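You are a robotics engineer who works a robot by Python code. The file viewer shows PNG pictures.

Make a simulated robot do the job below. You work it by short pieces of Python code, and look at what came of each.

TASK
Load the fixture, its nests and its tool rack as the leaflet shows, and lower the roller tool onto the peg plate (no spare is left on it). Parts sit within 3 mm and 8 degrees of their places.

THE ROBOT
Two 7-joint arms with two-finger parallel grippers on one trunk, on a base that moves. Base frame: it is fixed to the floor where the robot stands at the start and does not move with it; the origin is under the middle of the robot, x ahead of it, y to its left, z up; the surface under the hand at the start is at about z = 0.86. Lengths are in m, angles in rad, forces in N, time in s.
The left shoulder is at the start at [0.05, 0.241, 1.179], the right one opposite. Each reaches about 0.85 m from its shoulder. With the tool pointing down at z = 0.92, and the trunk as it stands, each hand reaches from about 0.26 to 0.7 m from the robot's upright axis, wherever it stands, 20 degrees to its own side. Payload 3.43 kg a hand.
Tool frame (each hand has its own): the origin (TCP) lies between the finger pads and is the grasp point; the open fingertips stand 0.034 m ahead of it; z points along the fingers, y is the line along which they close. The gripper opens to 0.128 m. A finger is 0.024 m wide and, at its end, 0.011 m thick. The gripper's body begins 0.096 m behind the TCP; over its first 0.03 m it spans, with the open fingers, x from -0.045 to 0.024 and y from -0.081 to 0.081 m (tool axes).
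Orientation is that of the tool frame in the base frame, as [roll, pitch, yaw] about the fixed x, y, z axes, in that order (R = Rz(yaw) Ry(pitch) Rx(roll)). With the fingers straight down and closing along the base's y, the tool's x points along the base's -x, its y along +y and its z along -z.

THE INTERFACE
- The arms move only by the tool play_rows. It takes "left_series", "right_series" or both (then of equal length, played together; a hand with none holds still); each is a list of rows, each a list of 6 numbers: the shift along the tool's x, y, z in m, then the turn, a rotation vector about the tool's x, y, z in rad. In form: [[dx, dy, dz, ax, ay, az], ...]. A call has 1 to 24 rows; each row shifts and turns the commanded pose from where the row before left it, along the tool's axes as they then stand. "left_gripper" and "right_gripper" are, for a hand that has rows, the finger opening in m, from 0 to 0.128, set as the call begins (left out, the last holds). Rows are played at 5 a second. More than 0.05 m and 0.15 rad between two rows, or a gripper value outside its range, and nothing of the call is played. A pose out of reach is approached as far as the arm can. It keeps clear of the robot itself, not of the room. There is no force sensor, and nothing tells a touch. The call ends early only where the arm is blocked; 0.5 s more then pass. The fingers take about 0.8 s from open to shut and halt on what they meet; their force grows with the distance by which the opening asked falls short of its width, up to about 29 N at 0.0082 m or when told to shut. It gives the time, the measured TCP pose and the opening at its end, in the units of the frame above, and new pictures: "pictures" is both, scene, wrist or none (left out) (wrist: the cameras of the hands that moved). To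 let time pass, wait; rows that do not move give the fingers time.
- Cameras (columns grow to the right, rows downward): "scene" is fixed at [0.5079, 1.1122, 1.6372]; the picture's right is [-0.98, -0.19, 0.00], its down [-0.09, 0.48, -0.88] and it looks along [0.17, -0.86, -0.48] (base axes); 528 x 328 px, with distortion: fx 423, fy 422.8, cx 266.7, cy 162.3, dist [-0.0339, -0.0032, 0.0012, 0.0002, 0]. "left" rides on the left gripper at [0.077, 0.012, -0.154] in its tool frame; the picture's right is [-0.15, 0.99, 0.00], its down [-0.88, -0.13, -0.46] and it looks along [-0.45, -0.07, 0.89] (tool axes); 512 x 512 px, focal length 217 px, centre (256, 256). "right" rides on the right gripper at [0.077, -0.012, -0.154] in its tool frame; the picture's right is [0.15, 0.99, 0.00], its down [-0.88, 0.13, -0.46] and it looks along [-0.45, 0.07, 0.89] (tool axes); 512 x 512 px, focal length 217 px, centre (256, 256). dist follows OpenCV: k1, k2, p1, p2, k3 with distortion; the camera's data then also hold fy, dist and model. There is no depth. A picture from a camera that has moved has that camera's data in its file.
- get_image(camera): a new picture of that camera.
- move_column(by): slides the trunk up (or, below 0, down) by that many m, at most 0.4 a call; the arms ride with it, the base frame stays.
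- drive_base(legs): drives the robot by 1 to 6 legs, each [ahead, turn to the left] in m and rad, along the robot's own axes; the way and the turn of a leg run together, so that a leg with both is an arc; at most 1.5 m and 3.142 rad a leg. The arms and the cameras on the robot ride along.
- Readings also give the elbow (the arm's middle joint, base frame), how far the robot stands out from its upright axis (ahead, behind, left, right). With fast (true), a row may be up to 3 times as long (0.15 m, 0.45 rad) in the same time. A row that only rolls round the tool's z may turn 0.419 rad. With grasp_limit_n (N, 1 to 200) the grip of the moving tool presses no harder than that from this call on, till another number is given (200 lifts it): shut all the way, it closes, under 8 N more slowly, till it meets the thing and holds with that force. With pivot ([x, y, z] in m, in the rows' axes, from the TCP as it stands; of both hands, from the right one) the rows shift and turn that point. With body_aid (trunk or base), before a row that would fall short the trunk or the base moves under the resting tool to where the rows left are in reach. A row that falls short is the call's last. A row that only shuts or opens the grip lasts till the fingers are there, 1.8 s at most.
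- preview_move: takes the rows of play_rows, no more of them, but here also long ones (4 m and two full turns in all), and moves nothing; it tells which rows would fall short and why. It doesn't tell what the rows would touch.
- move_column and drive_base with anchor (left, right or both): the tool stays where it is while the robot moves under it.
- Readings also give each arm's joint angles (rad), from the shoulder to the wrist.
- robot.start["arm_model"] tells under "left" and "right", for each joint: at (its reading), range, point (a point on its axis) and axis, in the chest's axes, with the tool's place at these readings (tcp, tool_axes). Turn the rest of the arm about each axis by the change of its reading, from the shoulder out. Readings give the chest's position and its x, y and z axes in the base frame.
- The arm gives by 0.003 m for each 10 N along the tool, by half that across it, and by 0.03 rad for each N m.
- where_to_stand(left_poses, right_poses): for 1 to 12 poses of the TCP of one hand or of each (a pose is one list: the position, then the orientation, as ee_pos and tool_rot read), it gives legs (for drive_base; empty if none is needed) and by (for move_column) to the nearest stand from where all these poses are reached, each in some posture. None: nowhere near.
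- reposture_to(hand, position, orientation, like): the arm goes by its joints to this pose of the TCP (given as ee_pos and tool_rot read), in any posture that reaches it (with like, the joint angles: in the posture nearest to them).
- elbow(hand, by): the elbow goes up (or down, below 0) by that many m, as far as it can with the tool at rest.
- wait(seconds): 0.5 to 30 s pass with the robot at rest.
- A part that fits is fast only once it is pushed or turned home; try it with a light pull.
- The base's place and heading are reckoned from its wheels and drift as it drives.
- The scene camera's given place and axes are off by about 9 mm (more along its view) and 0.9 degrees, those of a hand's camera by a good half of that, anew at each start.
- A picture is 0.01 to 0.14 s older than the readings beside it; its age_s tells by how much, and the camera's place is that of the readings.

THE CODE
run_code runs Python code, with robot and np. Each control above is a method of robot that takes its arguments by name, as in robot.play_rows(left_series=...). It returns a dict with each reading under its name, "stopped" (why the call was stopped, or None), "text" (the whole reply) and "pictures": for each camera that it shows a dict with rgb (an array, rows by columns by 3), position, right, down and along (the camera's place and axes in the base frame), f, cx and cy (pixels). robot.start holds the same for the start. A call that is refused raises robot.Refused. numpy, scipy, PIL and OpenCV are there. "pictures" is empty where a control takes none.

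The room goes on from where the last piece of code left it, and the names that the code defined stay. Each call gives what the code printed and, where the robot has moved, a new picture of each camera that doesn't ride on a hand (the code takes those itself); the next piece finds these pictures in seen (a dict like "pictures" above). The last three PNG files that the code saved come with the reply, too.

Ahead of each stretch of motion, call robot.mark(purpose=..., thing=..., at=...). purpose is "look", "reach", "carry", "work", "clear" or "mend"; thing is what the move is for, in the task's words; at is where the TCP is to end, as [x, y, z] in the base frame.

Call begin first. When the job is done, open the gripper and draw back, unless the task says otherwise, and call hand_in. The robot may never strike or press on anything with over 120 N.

Request:
begin()

```text
The code runs in /workdir/runs/start0.
time: 0.0
left_ee_pos: [0.4304, 0.0944, 1.1376]
left_tool_rot: [-3.141, 0.003, -3.139]
left_opening: 0.1279
left_joint angles: [2.169, 0.447, -1.738, 1.607, 2.11, -1.655, 1.14]
left_elbow: [0.2891, 0.3571, 1.3371]
right_ee_pos: [0.4089, -0.2375, 1.0816]
right_tool_rot: [3.14, 0.001, 3.14]
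right_opening: 0.1278
right_joint angles: [1.632, 0.885, -1.182, 1.909, -1.377, 1.967, -2.068]
right_elbow: [0.2629, -0.4674, 1.1975]
trunk travel left (down, up): [-0.35, 0.051]
robot x, y, heading: [-0.0003, 0.0007, -0.003]
stands out: [0.476, 0.28, 0.421, 0.539]
chest position: [-0.0005, -0.0002, 1.1779]
chest axes: [[1.0, 0.0, 0.0], [0.0, 1.0, 0.0], [0.0, 0.0, 1.0]]
at 0 s; pictures: scene
```

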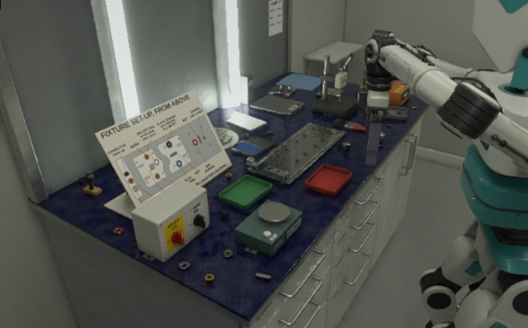

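```python
from PIL import Image
import cv2, json
print(robot.start.keys())
print(robot.start['text'])
print(robot.start['arm_model'])
pics={}
for c in ['scene','left','right']:
    r=robot.get_image(camera=c)
    p=r['pictures'][c]; pics[c]=p
    print(c,{k:v for k,v in p.items() if k!='rgb'})
    im=Image.fromarray(p['rgb']); im=im.resize((im.width*(3 if c=='scene' else 2),im.height*(3 if c=='scene' else 2)),Image.LANCZOS); im.save(f'{c}0.png')
```

```text
dict_keys(['stopped', 'text', 'time', 'left_ee_pos', 'left_tool_rot', 'left_opening', 'left_joint angles', 'left_elbow', 'right_ee_pos', 'right_tool_rot', 'right_opening', 'right_joint angles', 'right_elbow', 'trunk travel left (down, up)', 'robot x, y, heading', 'stands out', 'chest position', 'chest axes', 'pictures', 'arm_model'])
time: 0.0
left_ee_pos: [0.4304, 0.0944, 1.1376]
left_tool_rot: [-3.141, 0.003, -3.139]
left_opening: 0.1279
left_joint angles: [2.169, 0.447, -1.738, 1.607, 2.11, -1.655, 1.14]
left_elbow: [0.2891, 0.3571, 1.3371]
right_ee_pos: [0.4089, -0.2375, 1.0816]
right_tool_rot: [3.14, 0.001, 3.14]
right_opening: 0.1278
right_joint angles: [1.632, 0.885, -1.182, 1.909, -1.377, 1.967, -2.068]
right_elbow: [0.2629, -0.4674, 1.1975]
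trunk travel left (down, up): [-0.35, 0.051]
robot x, y, heading: [-0.0003, 0.0007, -0.003]
stands out: [0.476, 0.28, 0.421, 0.539]
chest position: [-0.0005, -0.0002, 1.1779]
chest axes: [[1.0, 0.0, 0.0], [0.0, 1.0, 0.0], [0.0, 0.0, 1.0]]
{'left': {'at': [2.16979, 0.4468, -1.73748, 1.60692, 2.10958, -1.65475, 1.13935], 'range': [[-1.15192, 2.96706], [-0.40143, 2.56563], [-2.56563, 2.56563], [0.03491, 2.51327], [-2.86234, 2.86234], [-2.00713, 2.00713], [-3.00197, 3.00197]], 'point': [[0.05, 0.1767, 0.0], [0.05, 0.2411, 0.0], [0.1193, 0.2813, 0.0473], [0.2898, 0.3573, 0.1597], [0.3452, 0.2785, 0.178], [0.4305, 0.094, 0.1953], [0.4306, 0.094, 0.1403]], 'axis': [[0.0, -1.0, 0.0], [-0.5637, 0.0, 0.8259], [-0.7448, -0.4321, -0.5084], [0.4967, 0.1496, -0.8549], [-0.4183, 0.9043, -0.0848], [-0.9076, -0.4199, -0.0006], [-0.0009, 0.0006, 1.0]], 'slides': [False, False, False, False, False, False, False], 'tcp': [0.4307, 0.0939, -0.0407], 'tool_axes': [[-1.0, -0.0018, -0.0009], [-0.0018, 1.0, -0.0006], [0.0009, -0.0006, -1.0]]}, 'right': {'at': [1.63171, 0.88401, -1.18089, 1.90939, -1.37759, 1.96699, -2.06874], 'range': [[-1.15192, 2.96706], [-0.40143, 2.56563], [-2.56563, 2.56563], [0.03491, 2.51327], [-2.86234, 2.86234], [-2.00713, 2.00713], [-3.00197, 3.00197]], 'point': [[0.05, -0.1768, 0.0], [0.05, -0.2412, 0.0], [0.1089, -0.3131, 0.0036], [0.26, -0.4692, 0.0204], [0.3189, -0.4021, 0.061], [0.4089, -0.2369, 0.1398], [0.4089, -0.2368, 0.0848]], 'axis': [[0.0, -1.0, 0.0], [0.0609, 0.0, -0.9981], [0.6328, -0.7733, 0.0386], [-0.3497, -0.241, 0.9053], [0.4414, 0.81, 0.3861], [-0.8781, 0.4784, 0.0003], [-0.0001, 0.0004, -1.0]], 'slides': [False, False, False, False, False, False, False], 'tcp': [0.4089, -0.2368, -0.0962], 'tool_axes': [[-1.0, 0.001, 0.0001], [0.001, 1.0, 0.0004], [-0.0001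, 0.0004, -1.0]]}}
scene {'position': array([0.5079, 1.1122, 1.6372]), 'right': array([-0.9817, -0.1906,  0.    ]), 'down': array([-0.0923,  0.4752, -0.875 ]), 'along': array([ 0.1668, -0.859 , -0.4841]), 'f': 423.0, 'cx': 266.7, 'cy': 162.3, 'fy': 422.8, 'dist': array([-0.0339, -0.0032,  0.0012,  0.0002,  0.    ]), 'model': 'radial', 'age_s': 0.025}
left {'position': array([0.3528, 0.1054, 1.2926]), 'right': array([ 0.1452,  0.9894, -0.0018]), 'down': array([ 0.8808, -0.1284,  0.4559]), 'along': array([ 0.4508, -0.0678, -0.8901]), 'f': 217.1, 'cx': 256.0, 'cy': 256.0, 'age_s': 0.044}
right {'position': array([ 0.3324, -0.2492,  1.2358]), 'right': array([-0.1453,  0.9894,  0.0019]), 'down': array([0.8803, 0.1285, 0.4566]), 'along': array([ 0.4515,  0.0681, -0.8896]), 'f': 217.1, 'cx': 256.0, 'cy': 256.0, 'age_s': 0.019}
at 0 s; pictures: scene0.png, left0.png, right0.png
```

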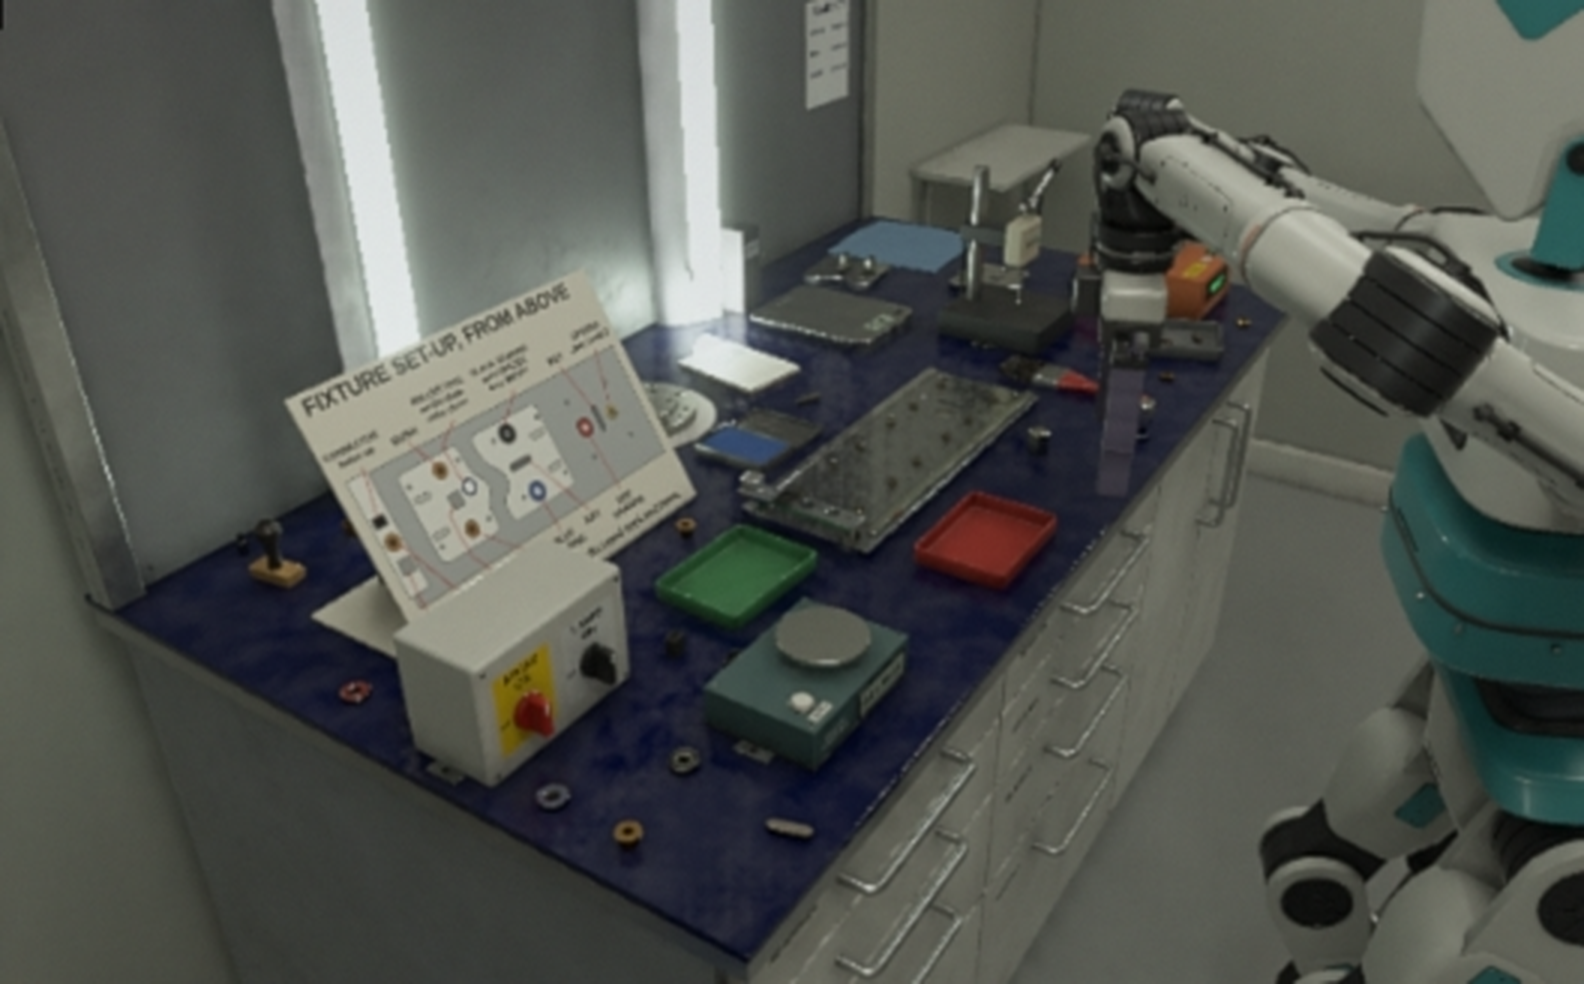

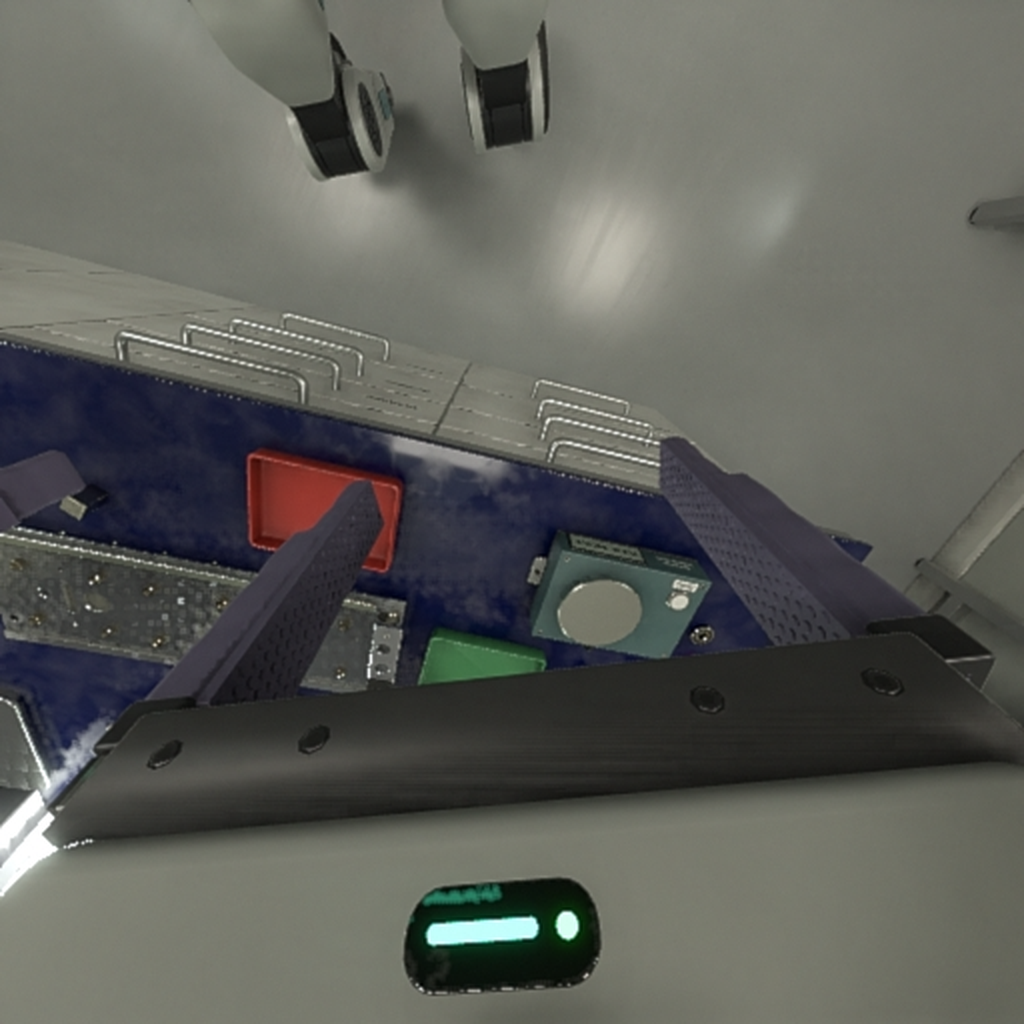

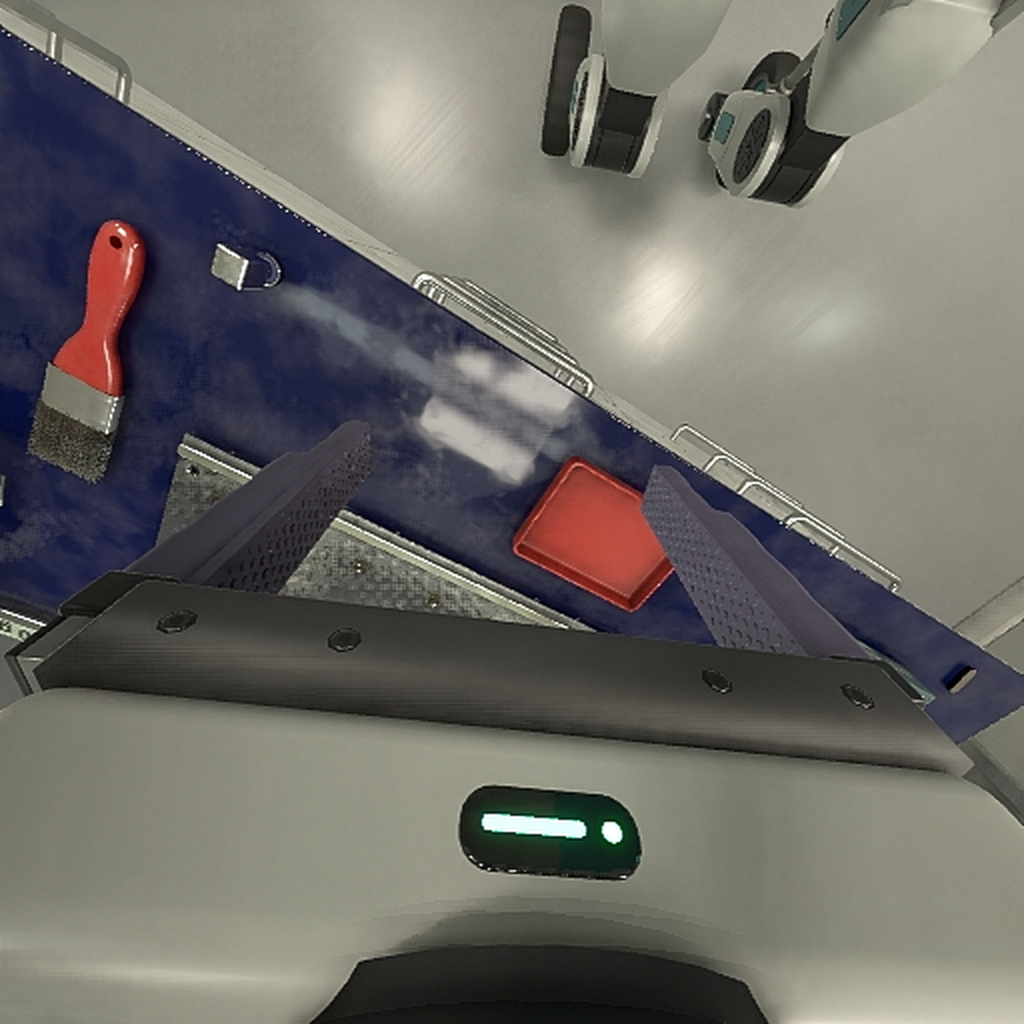

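```python
def grab(c,n=1):
    acc=None
    for i in range(n):
        p=robot.get_image(camera=c)['pictures'][c]
        acc=p['rgb'].astype(float) if acc is None else acc+p['rgb']
    p=dict(p); p['rgb']=acc/n
    return p
def proj(p,P):
    P=np.asarray(P,float); d=P-p['position']
    x=d@p['right']; y=d@p['down']; z=d@p['along']
    x=x/z;y=y/z
    if 'dist' in p:
        k1,k2,p1,p2,k3=p['dist']; r2=x*x+y*y
        s=1+k1*r2+k2*r2*r2+k3*r2**3
        x,y=x*s+2*p1*x*y+p2*(r2+2*x*x), y*s+p1*(r2+2*y*y)+2*p2*x*y
    return np.stack([p['f']*x+p['cx'],p.get('fy',p['f'])*y+p['cy']],-1)
def ray(p,uv):
    uv=np.asarray(uv,float)
    x=(uv[...,0]-p['cx'])/p['f']; y=(uv[...,1]-p['cy'])/p.get('fy',p['f'])
    if 'dist' in p:
        k1,k2,p1,p2,k3=p['dist']; x0,y0=x,y
        for i in range(10):
            r2=x*x+y*y; s=1+k1*r2+k2*r2*r2
            x=(x0-(2*p1*x*y+p2*(r2+2*x*x)))/s; y=(y0-(p1*(r2+2*y*y)+2*p2*x*y))/s
    d=x[...,None]*p['right']+y[...,None]*p['down']+p['along']
    return d/np.linalg.norm(d,axis=-1,keepdims=True)
def onz(p,uv,z):
    d=ray(p,uv); t=(z-p['position'][2])/d[...,2]
    return p['position']+d*t[...,None]
def save(a,name,s=1,gamma=1.0):
    a=np.clip(np.asarray(a,float)/255,0,1)**gamma*255
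    im=Image.fromarray(a.astype(np.uint8))
    if s!=1: im=im.resize((int(im.width*s),int(im.height*s)),Image.BICUBIC)
    im.save(name)
def crop(p,u0,v0,u1,v1,name,s=6,gamma=1.0):
    save(p['rgb'][v0:v1,u0:u1],name,s,gamma)
S0=grab('scene',16)
src=np.float32([[286/3,402/3],[581/3,269/3],[695/3,494/3],[417/3,629/3]])-0.5+1/6
dst=np.float32([[20,20],[1420,20],[1420,920],[20,920]])
H=cv2.getPerspectiveTransform(src,dst)
w=cv2.warpPerspective(S0['rgb'].astype(np.float32),H,(1440,940),flags=cv2.INTER_CUBIC)
save(w,'leaf.png')
crop(S0,200,50,440,220,'sc1.png',6,0.75)
crop(S0,40,150,320,310,'sc2.png',5,0.75)
```

```text
at 0 s; pictures: leaf.png, sc1.png, sc2.png
```

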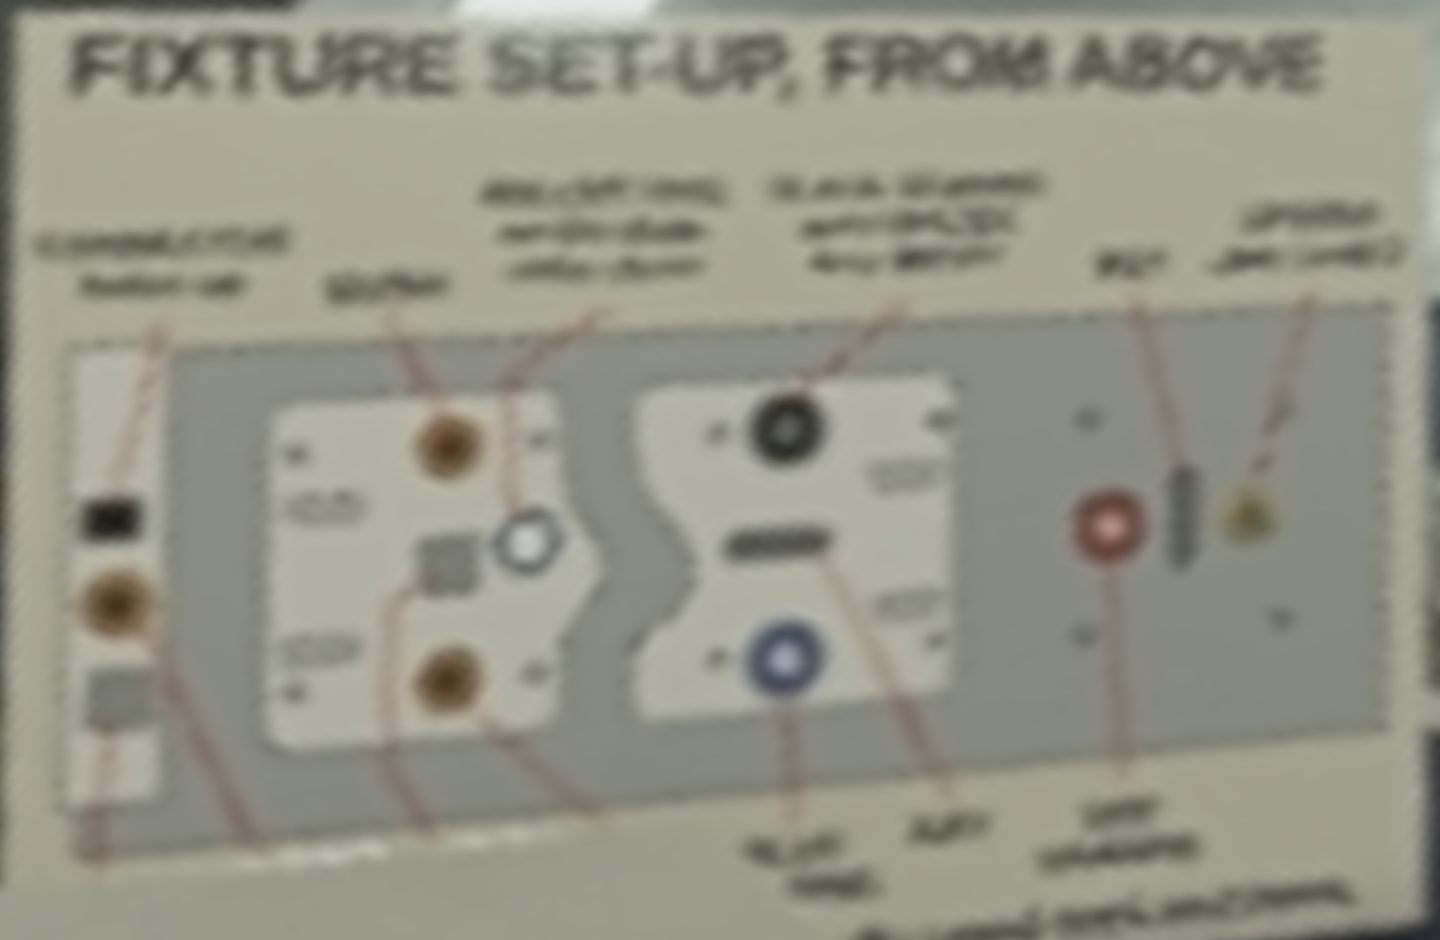

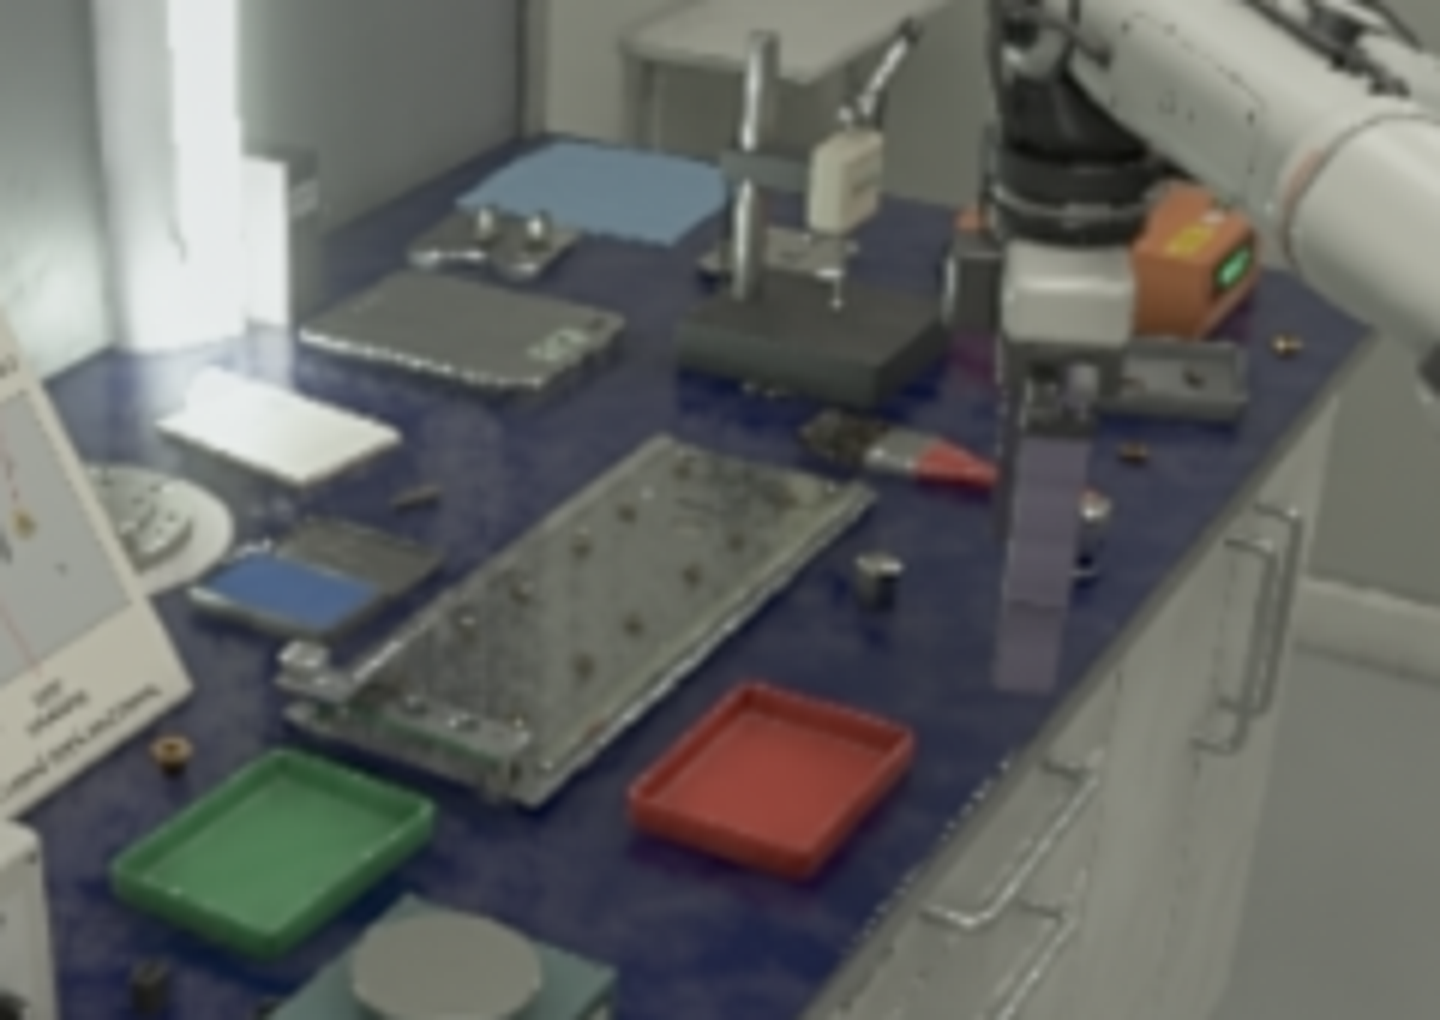

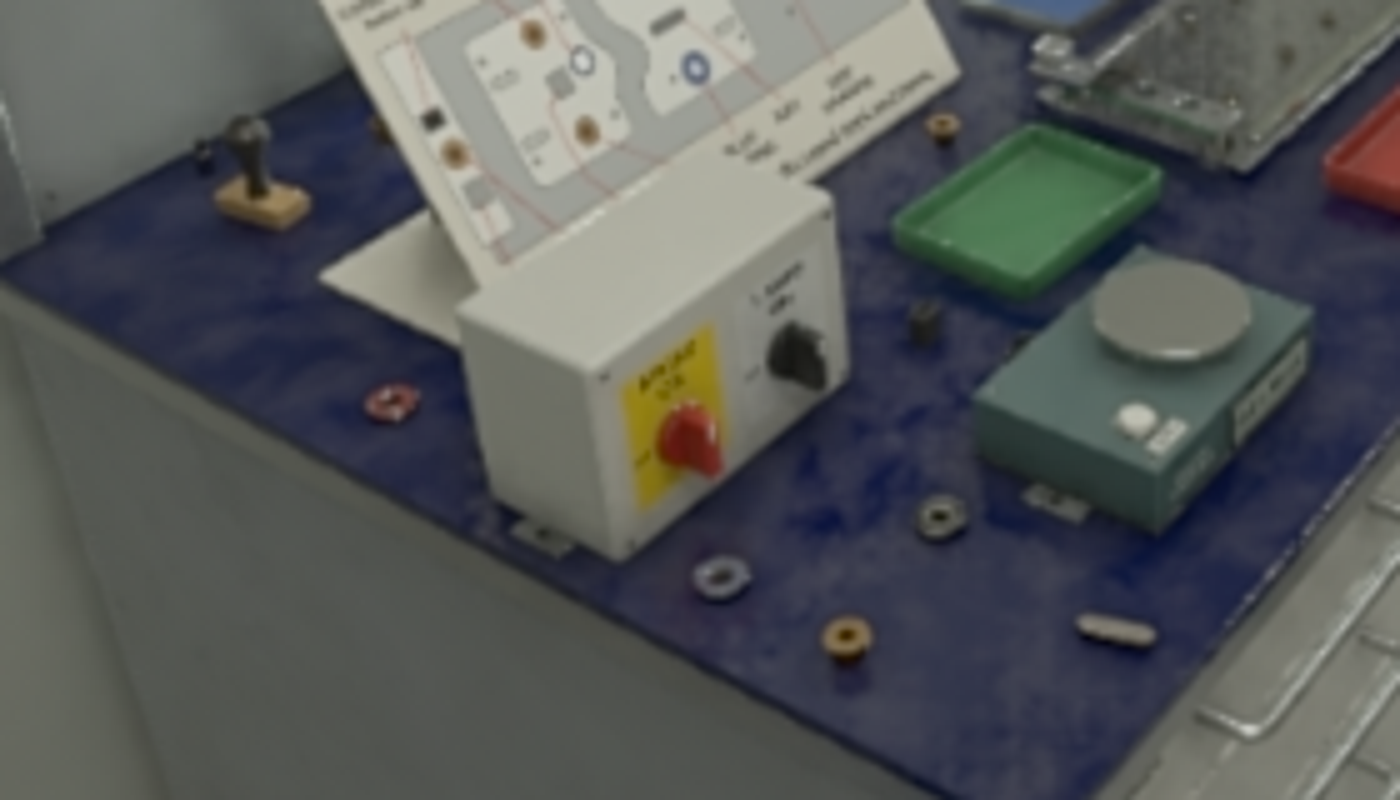

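```python
def ortho(p,x0,x1,y0,y1,z,res=0.001,grid=0.1,gamma=0.75,name=None,ang=0,org=(0,0)):
    # rows: x decreasing downward ; columns: y decreasing rightwards  (in a frame turned by ang about org)
    xs=np.arange(x1,x0,-res); ys=np.arange(y1,y0,-res)
    X,Y=np.meshgrid(xs,ys,indexing='ij')
    c,s=np.cos(ang),np.sin(ang)
    P=np.stack([org[0]+c*X-s*Y,org[1]+s*X+c*Y,np.full_like(X,z)],-1)
    uv=proj(p,P).astype(np.float32)
    behind=((P-p['position'])@p['along'])<0.01
    uv[behind]=-10
    im=cv2.remap(np.asarray(p['rgb'],np.float32),uv[...,0],uv[...,1],cv2.INTER_CUBIC)
    im=(np.clip(im/255,0,1)**gamma*255).astype(np.uint8).copy()
    if grid:
        for x in np.arange(np.ceil(x0/grid-1e-6)*grid,x1,grid):
            r=int(round((x1-x)/res)); 
            cv2.putText(im,f'{x:.3f}'.rstrip('0'),(2,r-2),0,0.45,(255,255,0),1)
            for y in np.arange(np.ceil(y0/grid-1e-6)*grid,y1,grid):
                cc=int(round((y1-y)/res)); cv2.drawMarker(im,(cc,r),(255,255,0),cv2.MARKER_CROSS,7,1)
        for y in np.arange(np.ceil(y0/grid-1e-6)*grid,y1,grid):
            cc=int(round((y1-y)/res)); cv2.putText(im,f'{y:.3f}'.rstrip('0'),(cc+2,12),0,0.45,(255,255,0),1)
    if name: Image.fromarray(im).save(name)
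    return im
L0=grab('left',4);R0=grab('right',4)
ortho(S0,0.0,1.3,-1.2,0.8,0.86,0.00125,name='o1.png')
ortho(L0,0.2,0.9,-0.6,0.7,0.86,0.001,name='o2.png')
_=ortho(R0,0.2,0.9,-0.6,0.7,0.86,0.001,name='o3.png')
```

```text
at 0 s; pictures: o1.png, o2.png, o3.png
```

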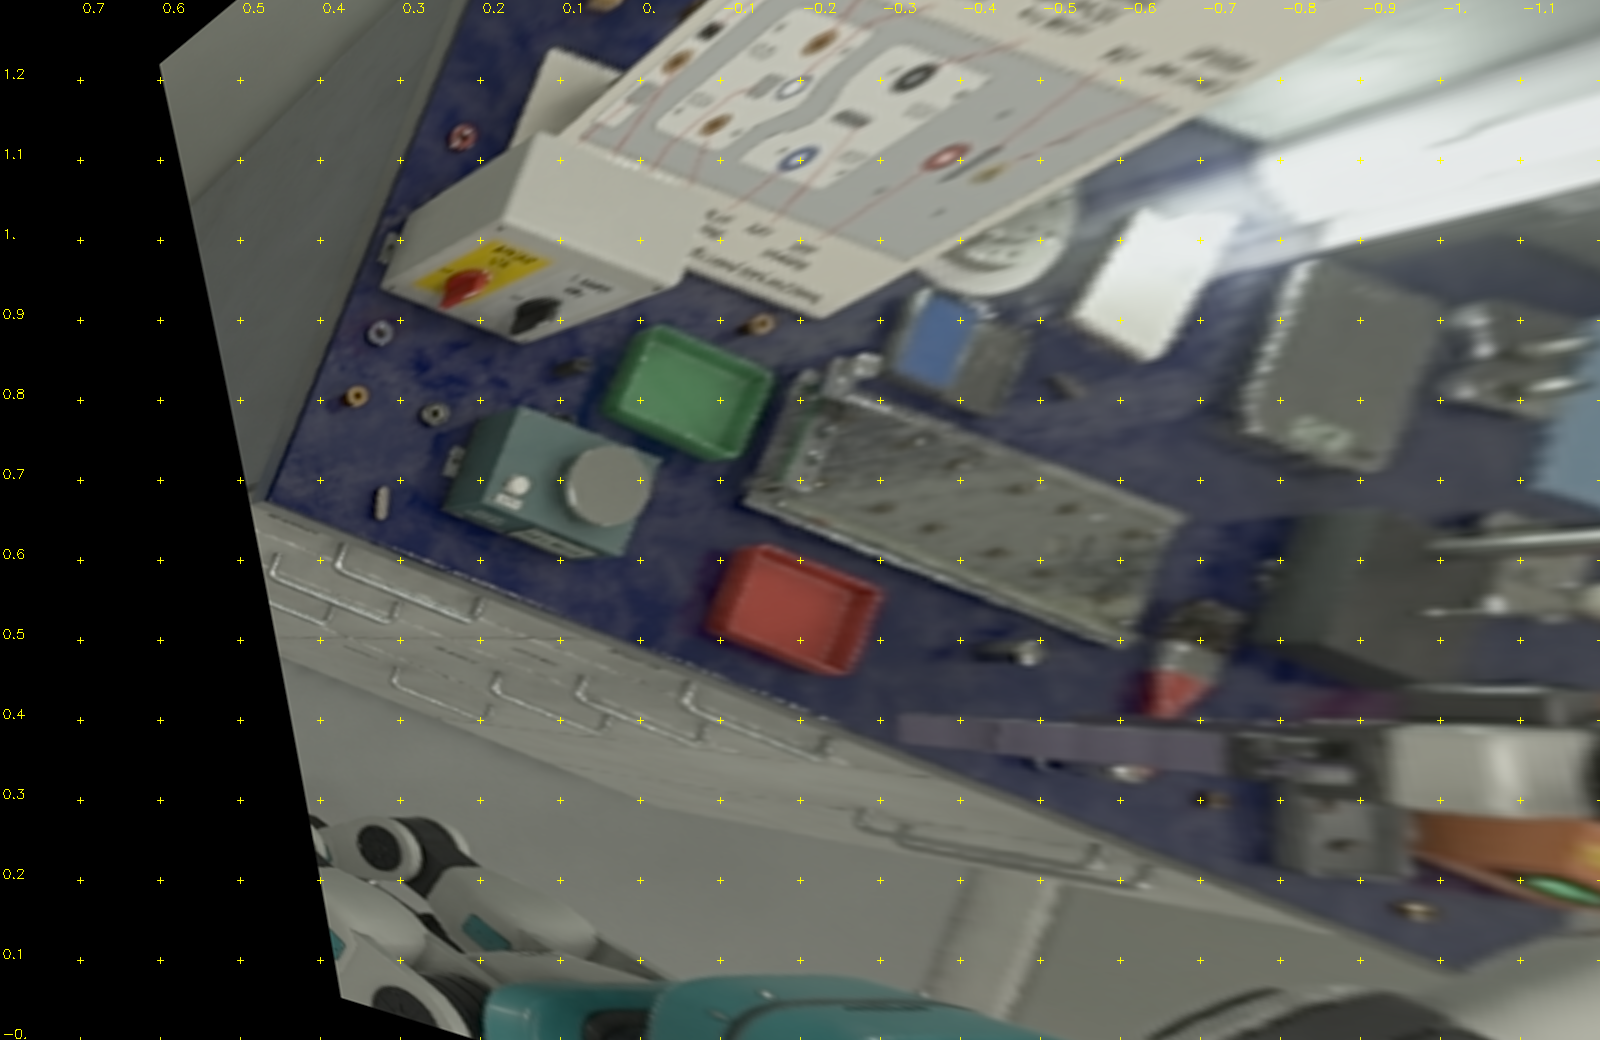

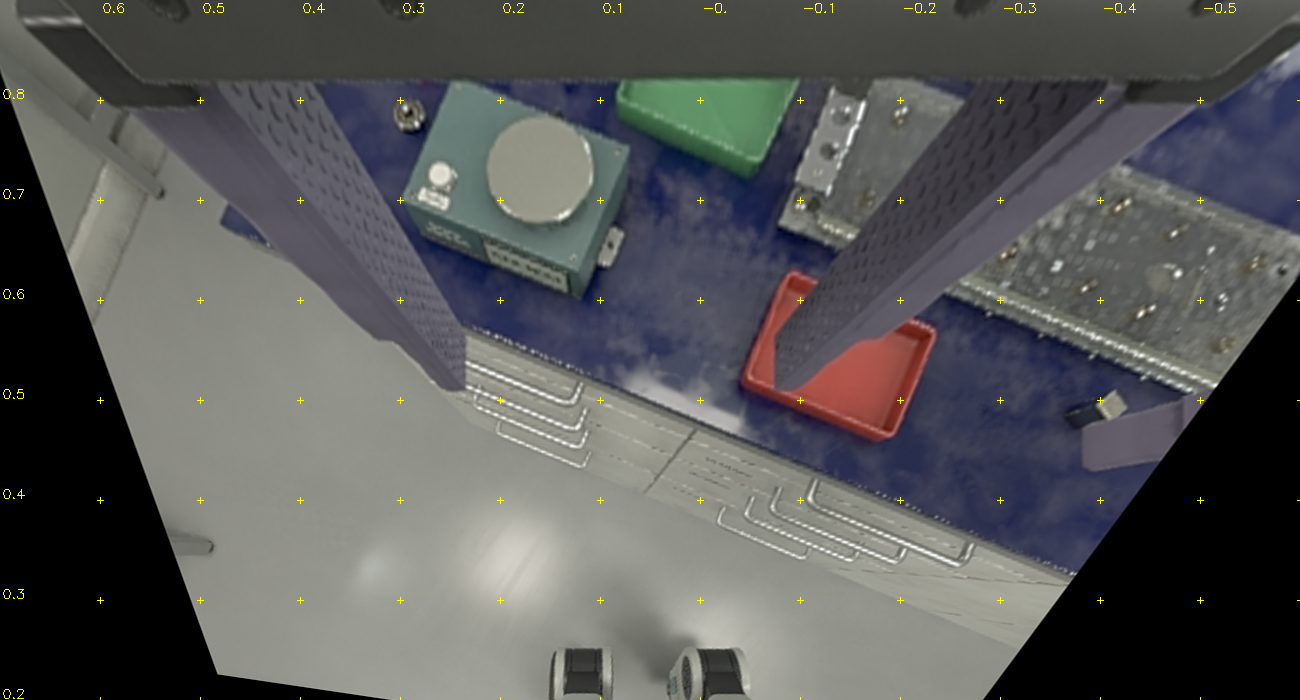

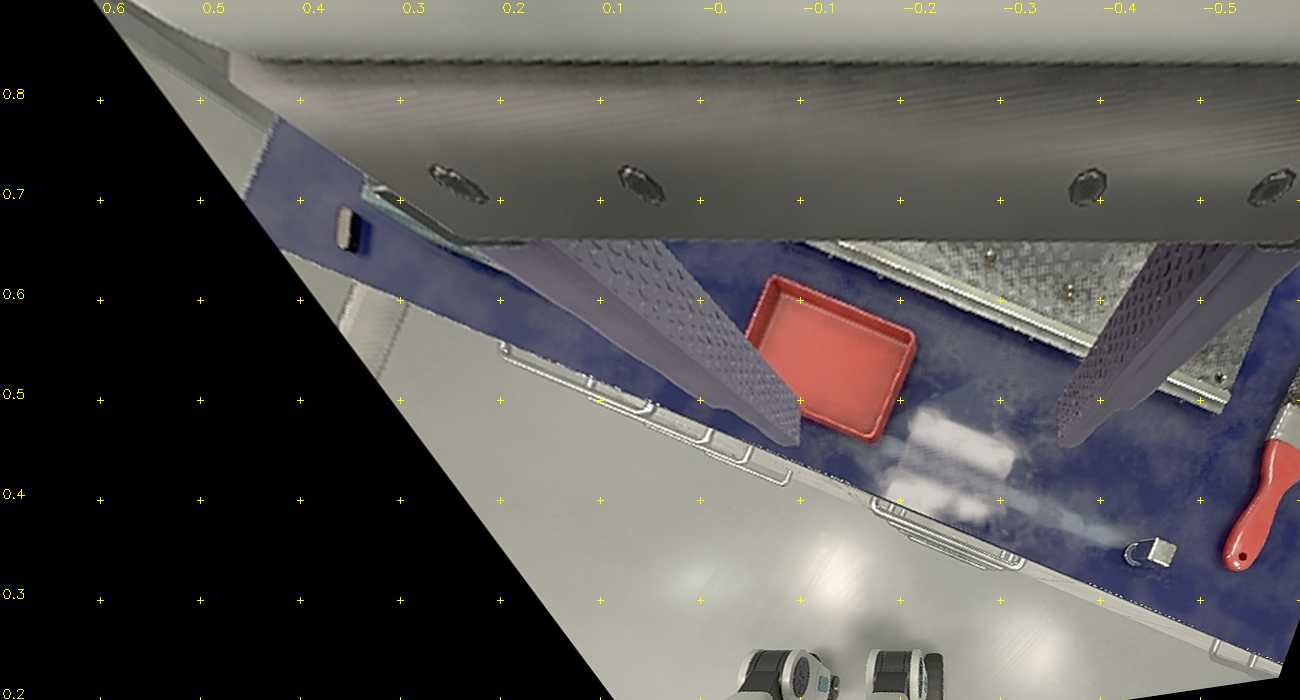

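```python
from scipy.optimize import least_squares
from scipy.spatial.transform import Rotation as Rot, Slerp
for n,uv in dict(FL=(749/3,965/3),BL=(86/3,600/3),FR=(1288/3,315/3),BR=(870/3,215/3),nestA=(848/3,272/3),nestB=(990/3,278/3)).items():
    P=onz(S0,uv,0.86); a=np.radians(-21.3); print(n,P.round(3), 'u,v',round(P[0]*np.cos(a)+P[1]*np.sin(a),3),round(-P[0]*np.sin(a)+P[1]*np.cos(a),3))
BRc=onz(S0,(231.7,164.7),0.865)
def leafc(q):
    W,Hh,yaw,t=q
    l=np.array([-np.sin(yaw),np.cos(yaw),0]); up=np.array([np.cos(yaw)*np.sin(t),np.sin(yaw)*np.sin(t),np.cos(t)])
    return np.array([BRc+l*W+up*Hh,BRc+up*Hh,BRc,BRc+l*W]),l,up
def res(q):
    C,l,up=leafc(q); uv=proj(S0,C)
    d=uv[3]-uv[0]; d/=np.linalg.norm(d); e=np.array([139,209.7])-uv[0]
    return np.r_[uv[0]-[95.3,134],uv[1]-[193.7,89.7],d[0]*e[1]-d[1]*e[0]]
s=least_squares(res,[0.4,0.3,-0.37,0.5]); print(s.x,np.degrees(s.x[2:]),s.fun); print(leafc(s.x))
```

```text
FL [0.672 0.472 0.86 ] u,v 0.454 0.684
BL [1.499 0.135 0.86 ] u,v 1.348 0.67
FR [ 0.081 -1.014  0.86 ] u,v 0.444 -0.915
BR [ 0.856 -1.438  0.86 ] u,v 1.32 -1.029
nestA [ 0.845 -1.08   0.86 ] u,v 1.179 -0.7
nestB [ 0.588 -1.098  0.86 ] u,v 0.946 -0.81
[ 0.43432719  0.30728939 -0.34420105  0.52796937] [-19.72126751  30.2504166 ] [ 0.28420149 -0.08775996 -0.24384442  0.03364442 -0.30750524]
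(array([[ 1.19101857,  0.14166181,  1.13044636],
       [ 1.04445716, -0.26719008,  1.13044636],
       [ 0.89873095, -0.2149515 ,  0.865     ],
       [ 1.04529236,  0.19390038,  0.865     ]]), array([0.3374447 , 0.94134535, 0.        ]), array([ 0.47423121, -0.16999798,  0.86383184]))
at 0 s; pictures: none, as the robot has not moved
```

```python
def tri(obs):
    A=np.zeros((3,3));b=np.zeros(3)
    for p,uv in obs:
        d=ray(p,np.array(uv,float)); M=np.eye(3)-np.outer(d,d); A+=M; b+=M@p['position']
    X=np.linalg.solve(A,b)
    return X,[np.round(proj(p,X)-uv,1) for p,uv in obs]
A0=np.radians(-21.3)
def uvof(P): return np.array([P[0]*np.cos(A0)+P[1]*np.sin(A0),-P[0]*np.sin(A0)+P[1]*np.cos(A0)])
for n,p,uv,z in [('Lwheel front',L0,(255,75),0.15),('Lwheel out',L0,(274,50),0.15),('Rwheel',L0,(165,88),0.15),('Rwheel out',R0,(271,50),0.1),('Rw front',R0,(310,87),0.15),('Lw',R0,(395,102),0.15),('leg1',L0,(487,108),0.0),('leg2',L0,(458,286),0.0),('leg3',L0,(440,310),0.0)]:
    P=onz(p,np.array(uv,float),z); print(n,P.round(3),uvof(P).round(3))
print('tray corner',tri([(L0,(402/2,482/2)),(R0,(648/2,500/2))]))
print('tray corner',tri([(L0,(252/2,454/2)),(R0,(574/2,459/2))]))
print('tray corner',tri([(L0,(387/2,570/2)),(R0,(634/2,610/2))]))
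X,e=tri([(L0,(303/2,382/2)),(R0,(590/2,385/2))]);print('handle',X,e,uvof(X))
crop(S0,380,150,528,328,'sc1.png',5,0.7)
crop(R0,60,90,180,200,'sc2.png',8,0.8)
crop(L0,0,220,220,360,'sc3.png',6,0.8)
```

```text
Lwheel front [0.097 0.137 0.15 ] [0.041 0.163]
Lwheel out [0.031 0.223 0.15 ] [-0.052  0.219]
Rwheel [ 0.085 -0.247  0.15 ] [ 0.168 -0.199]
Rwheel out [-0.006 -0.237  0.1  ] [ 0.081 -0.223]
Rw front [ 0.097 -0.062  0.15 ] [ 0.113 -0.023]
Lw [0.094 0.298 0.15 ] [-0.02   0.311]
leg1 [0.358 1.258 0.   ] [-0.123  1.302]
leg2 [1.456 1.408 0.   ] [0.846 1.841]
leg3 [1.67  1.333 0.   ] [1.072 1.848]
tray corner (array([ 0.53409287, -0.06213999,  0.78824329]), [array([-0.5, -4.5]), array([-1. ,  4.8])])
tray corner (array([ 0.45803978, -0.17560886,  0.87640529]), [array([-0.2, -1.3]), array([-0.3,  1.4])])
tray corner (array([ 0.61273527, -0.0783236 ,  0.87858446]), [array([ 0.1, -1.2]), array([-0.2,  1.3])])
handle [ 0.41119259 -0.15370538  0.76644231] [array([-0.2, -0.8]), array([-0.2,  0.8])] [0.4389382  0.00616026]
at 0 s; pictures: sc1.png, sc2.png, sc3.png
```

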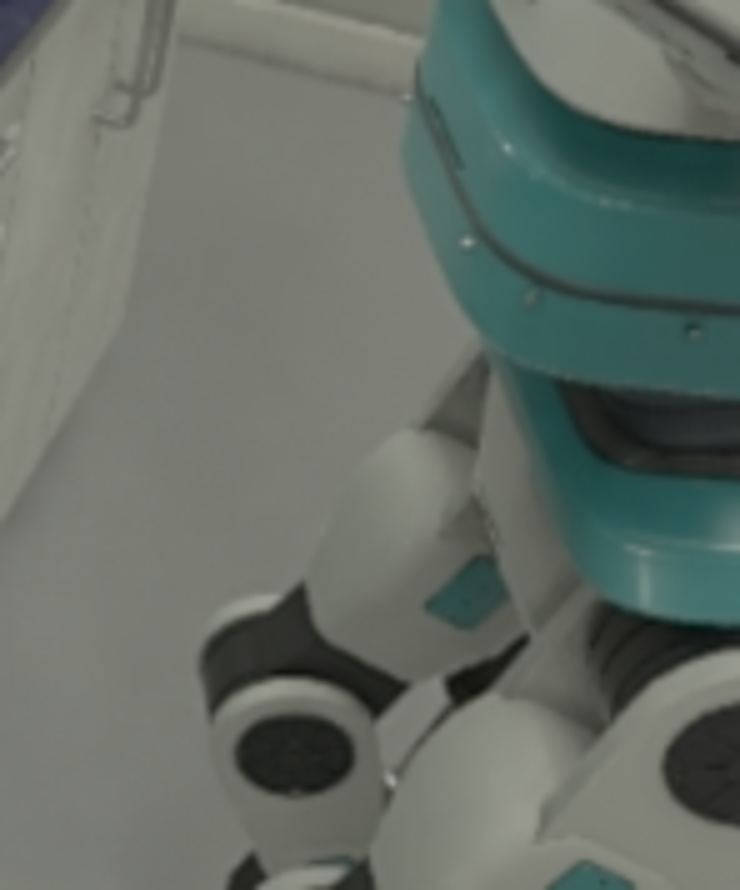

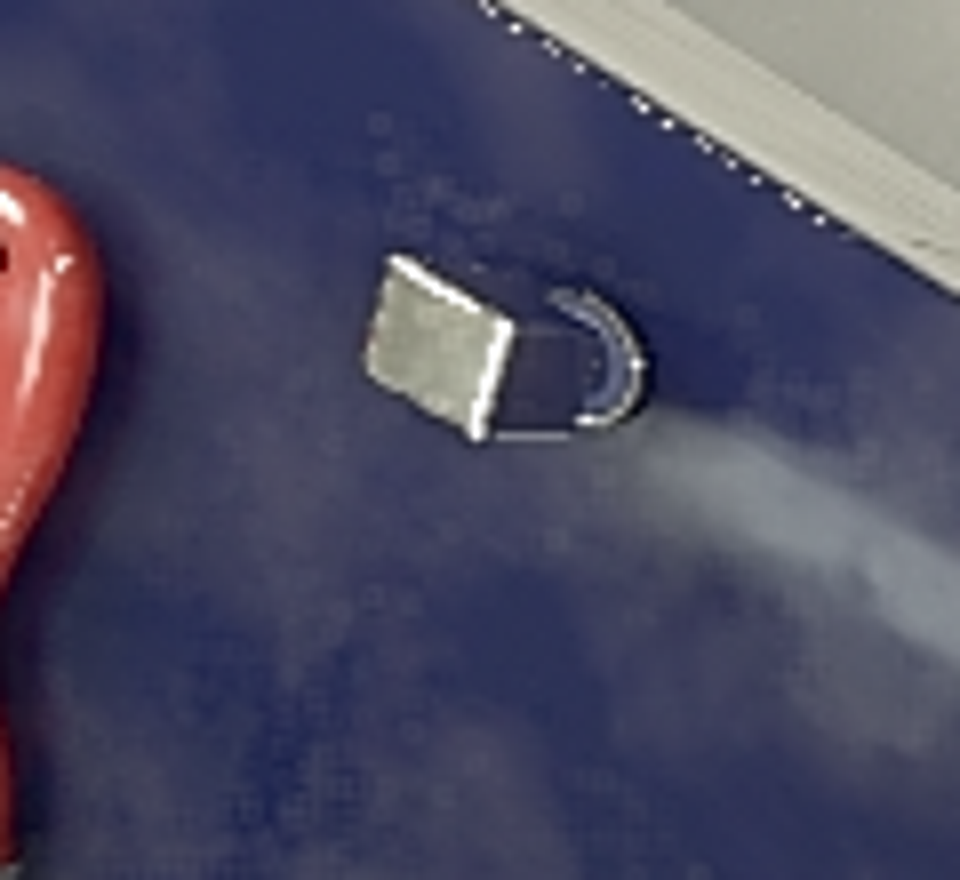

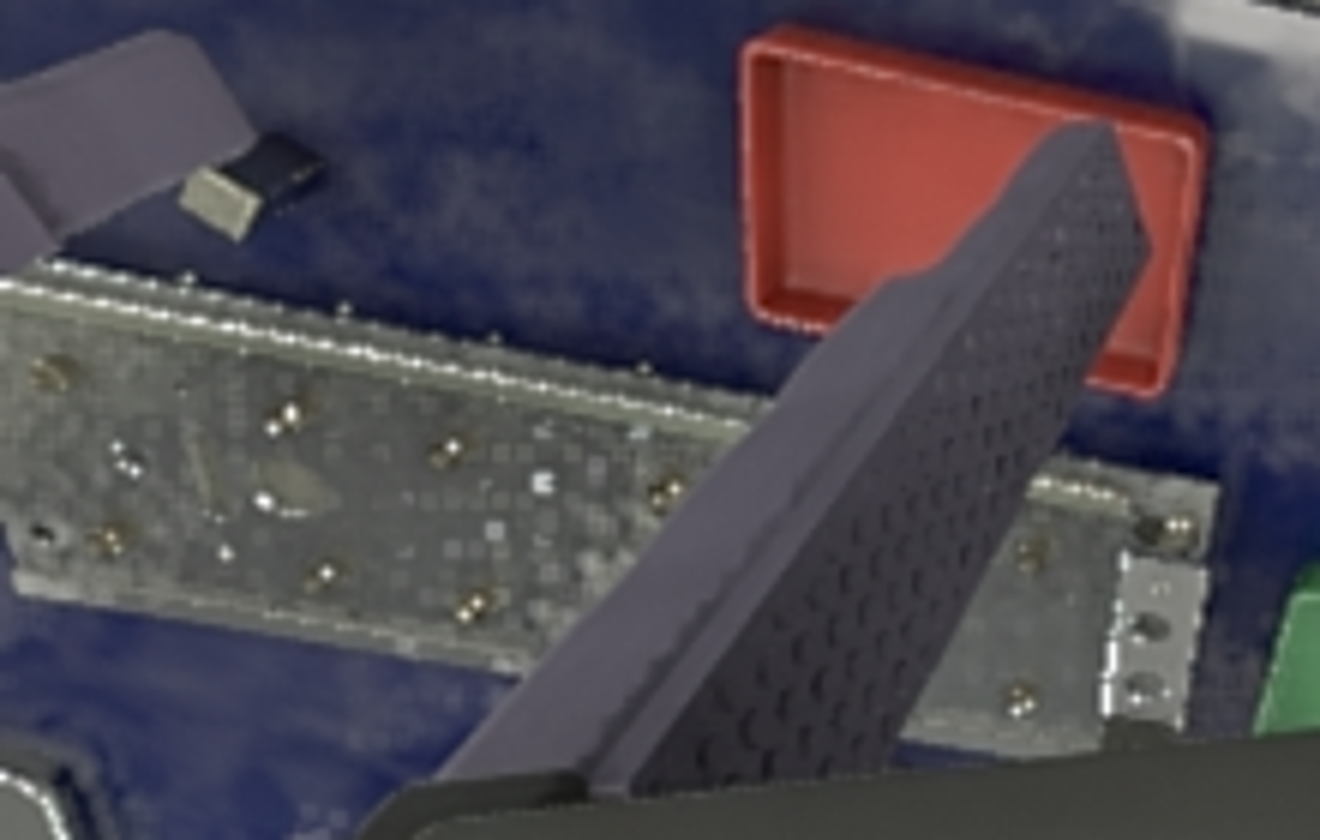

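```python
ST=dict(robot.start)
LOG=[]
def upd(r):
    for k,v in r.items():
        if k not in('pictures',): ST[k]=v
    if r.get('stopped'): print('STOPPED:',r['stopped'])
    return r
def pose(h='right'):
    return np.array(ST[h+'_ee_pos'],float), Rot.from_euler('xyz',ST[h+'_tool_rot']).as_matrix()
def Rz(a): return Rot.from_euler('z',a).as_matrix()
def T2B(P):  # bench frame (u,v,z) -> base frame
    return Rz(A0)@np.asarray(P,float)
def B2T(P): return np.asarray(P,float)@Rz(A0)
def tool(yaw,pitch=0,roll=0):
    # yaw (deg, bench frame) : where the hand faces; pitch: fingers swung that way from straight down
    a=A0+np.radians(yaw); t=np.radians(pitch); f=np.array([np.cos(a),np.sin(a),0]); k=np.array([0,0,1.])
    z=np.sin(t)*f-np.cos(t)*k; x=-np.cos(t)*f-np.sin(t)*k
    return np.stack([x,np.cross(z,x),z],1)@Rot.from_euler('z',np.radians(roll)).as_matrix()
def status(h='right'):
    p,R=pose(h); b=ST['robot x, y, heading']
    print(f"t={ST['time']} {h} uvz",B2T(p).round(4),'rpy',np.round(np.degrees(Rot.from_matrix(Rz(-A0)@R@tool(-np.degrees(A0)).T).as_euler('xyz')),1),'open',ST[h+'_opening'],'q',np.round(ST[h+' joint angles'] if h+' joint angles' in ST else ST[h+'_joint angles'],2),'elbow',B2T(ST[h+'_elbow']).round(3),'base uv',B2T([b[0],b[1],0])[:2].round(3),'hd',round(np.degrees(b[2]-A0),1),'chest z',ST['chest position'][2])
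robot.mark(purpose='look',thing='leaflet',at=[0.96,-0.008,1.124])
r=upd(robot.drive_base(legs=[[0.2,1.202]]))
print(r['text']); status()
R1=grab('right',2); save(R1['rgb'],'r.png',2)
```

```text
time: 3.6
left_ee_pos: [0.2264, 0.5391, 1.1389]
left_tool_rot: [3.14, 0.0, -1.949]
left_opening: 0.1279
left_joint angles: [2.169, 0.449, -1.737, 1.609, 2.108, -1.655, 1.14]
left_elbow: [-0.0703, 0.5063, 1.3394]
right_ee_pos: [0.5258, 0.3943, 1.0829]
right_tool_rot: [-3.14, 0.0, -1.95]
right_opening: 0.1278
right_joint angles: [1.63, 0.885, -1.18, 1.909, -1.379, 1.967, -2.07]
right_elbow: [0.686, 0.1694, 1.1975]
trunk travel left (down, up): [-0.35, 0.051]
robot x, y, heading: [0.1553, 0.1035, 1.187]
stands out: [0.476, 0.28, 0.422, 0.539]
chest position: [0.1545, 0.1038, 1.1782]
chest axes: [[0.3707, 0.9288, -0.0002], [-0.9288, 0.3707, -0.0001], [0.0, 0.0002, 1.0]]
t=3.6 right uvz [0.3467 0.5584 1.0829] rpy [-0.1  0.  89.6] open 0.1278 q [ 1.63  0.88 -1.18  1.91 -1.38  1.97 -2.07] elbow [0.578 0.407 1.198] base uv [0.107 0.153] hd 89.3 chest z 1.1782
at 4 s; pictures: scene, r.png
```

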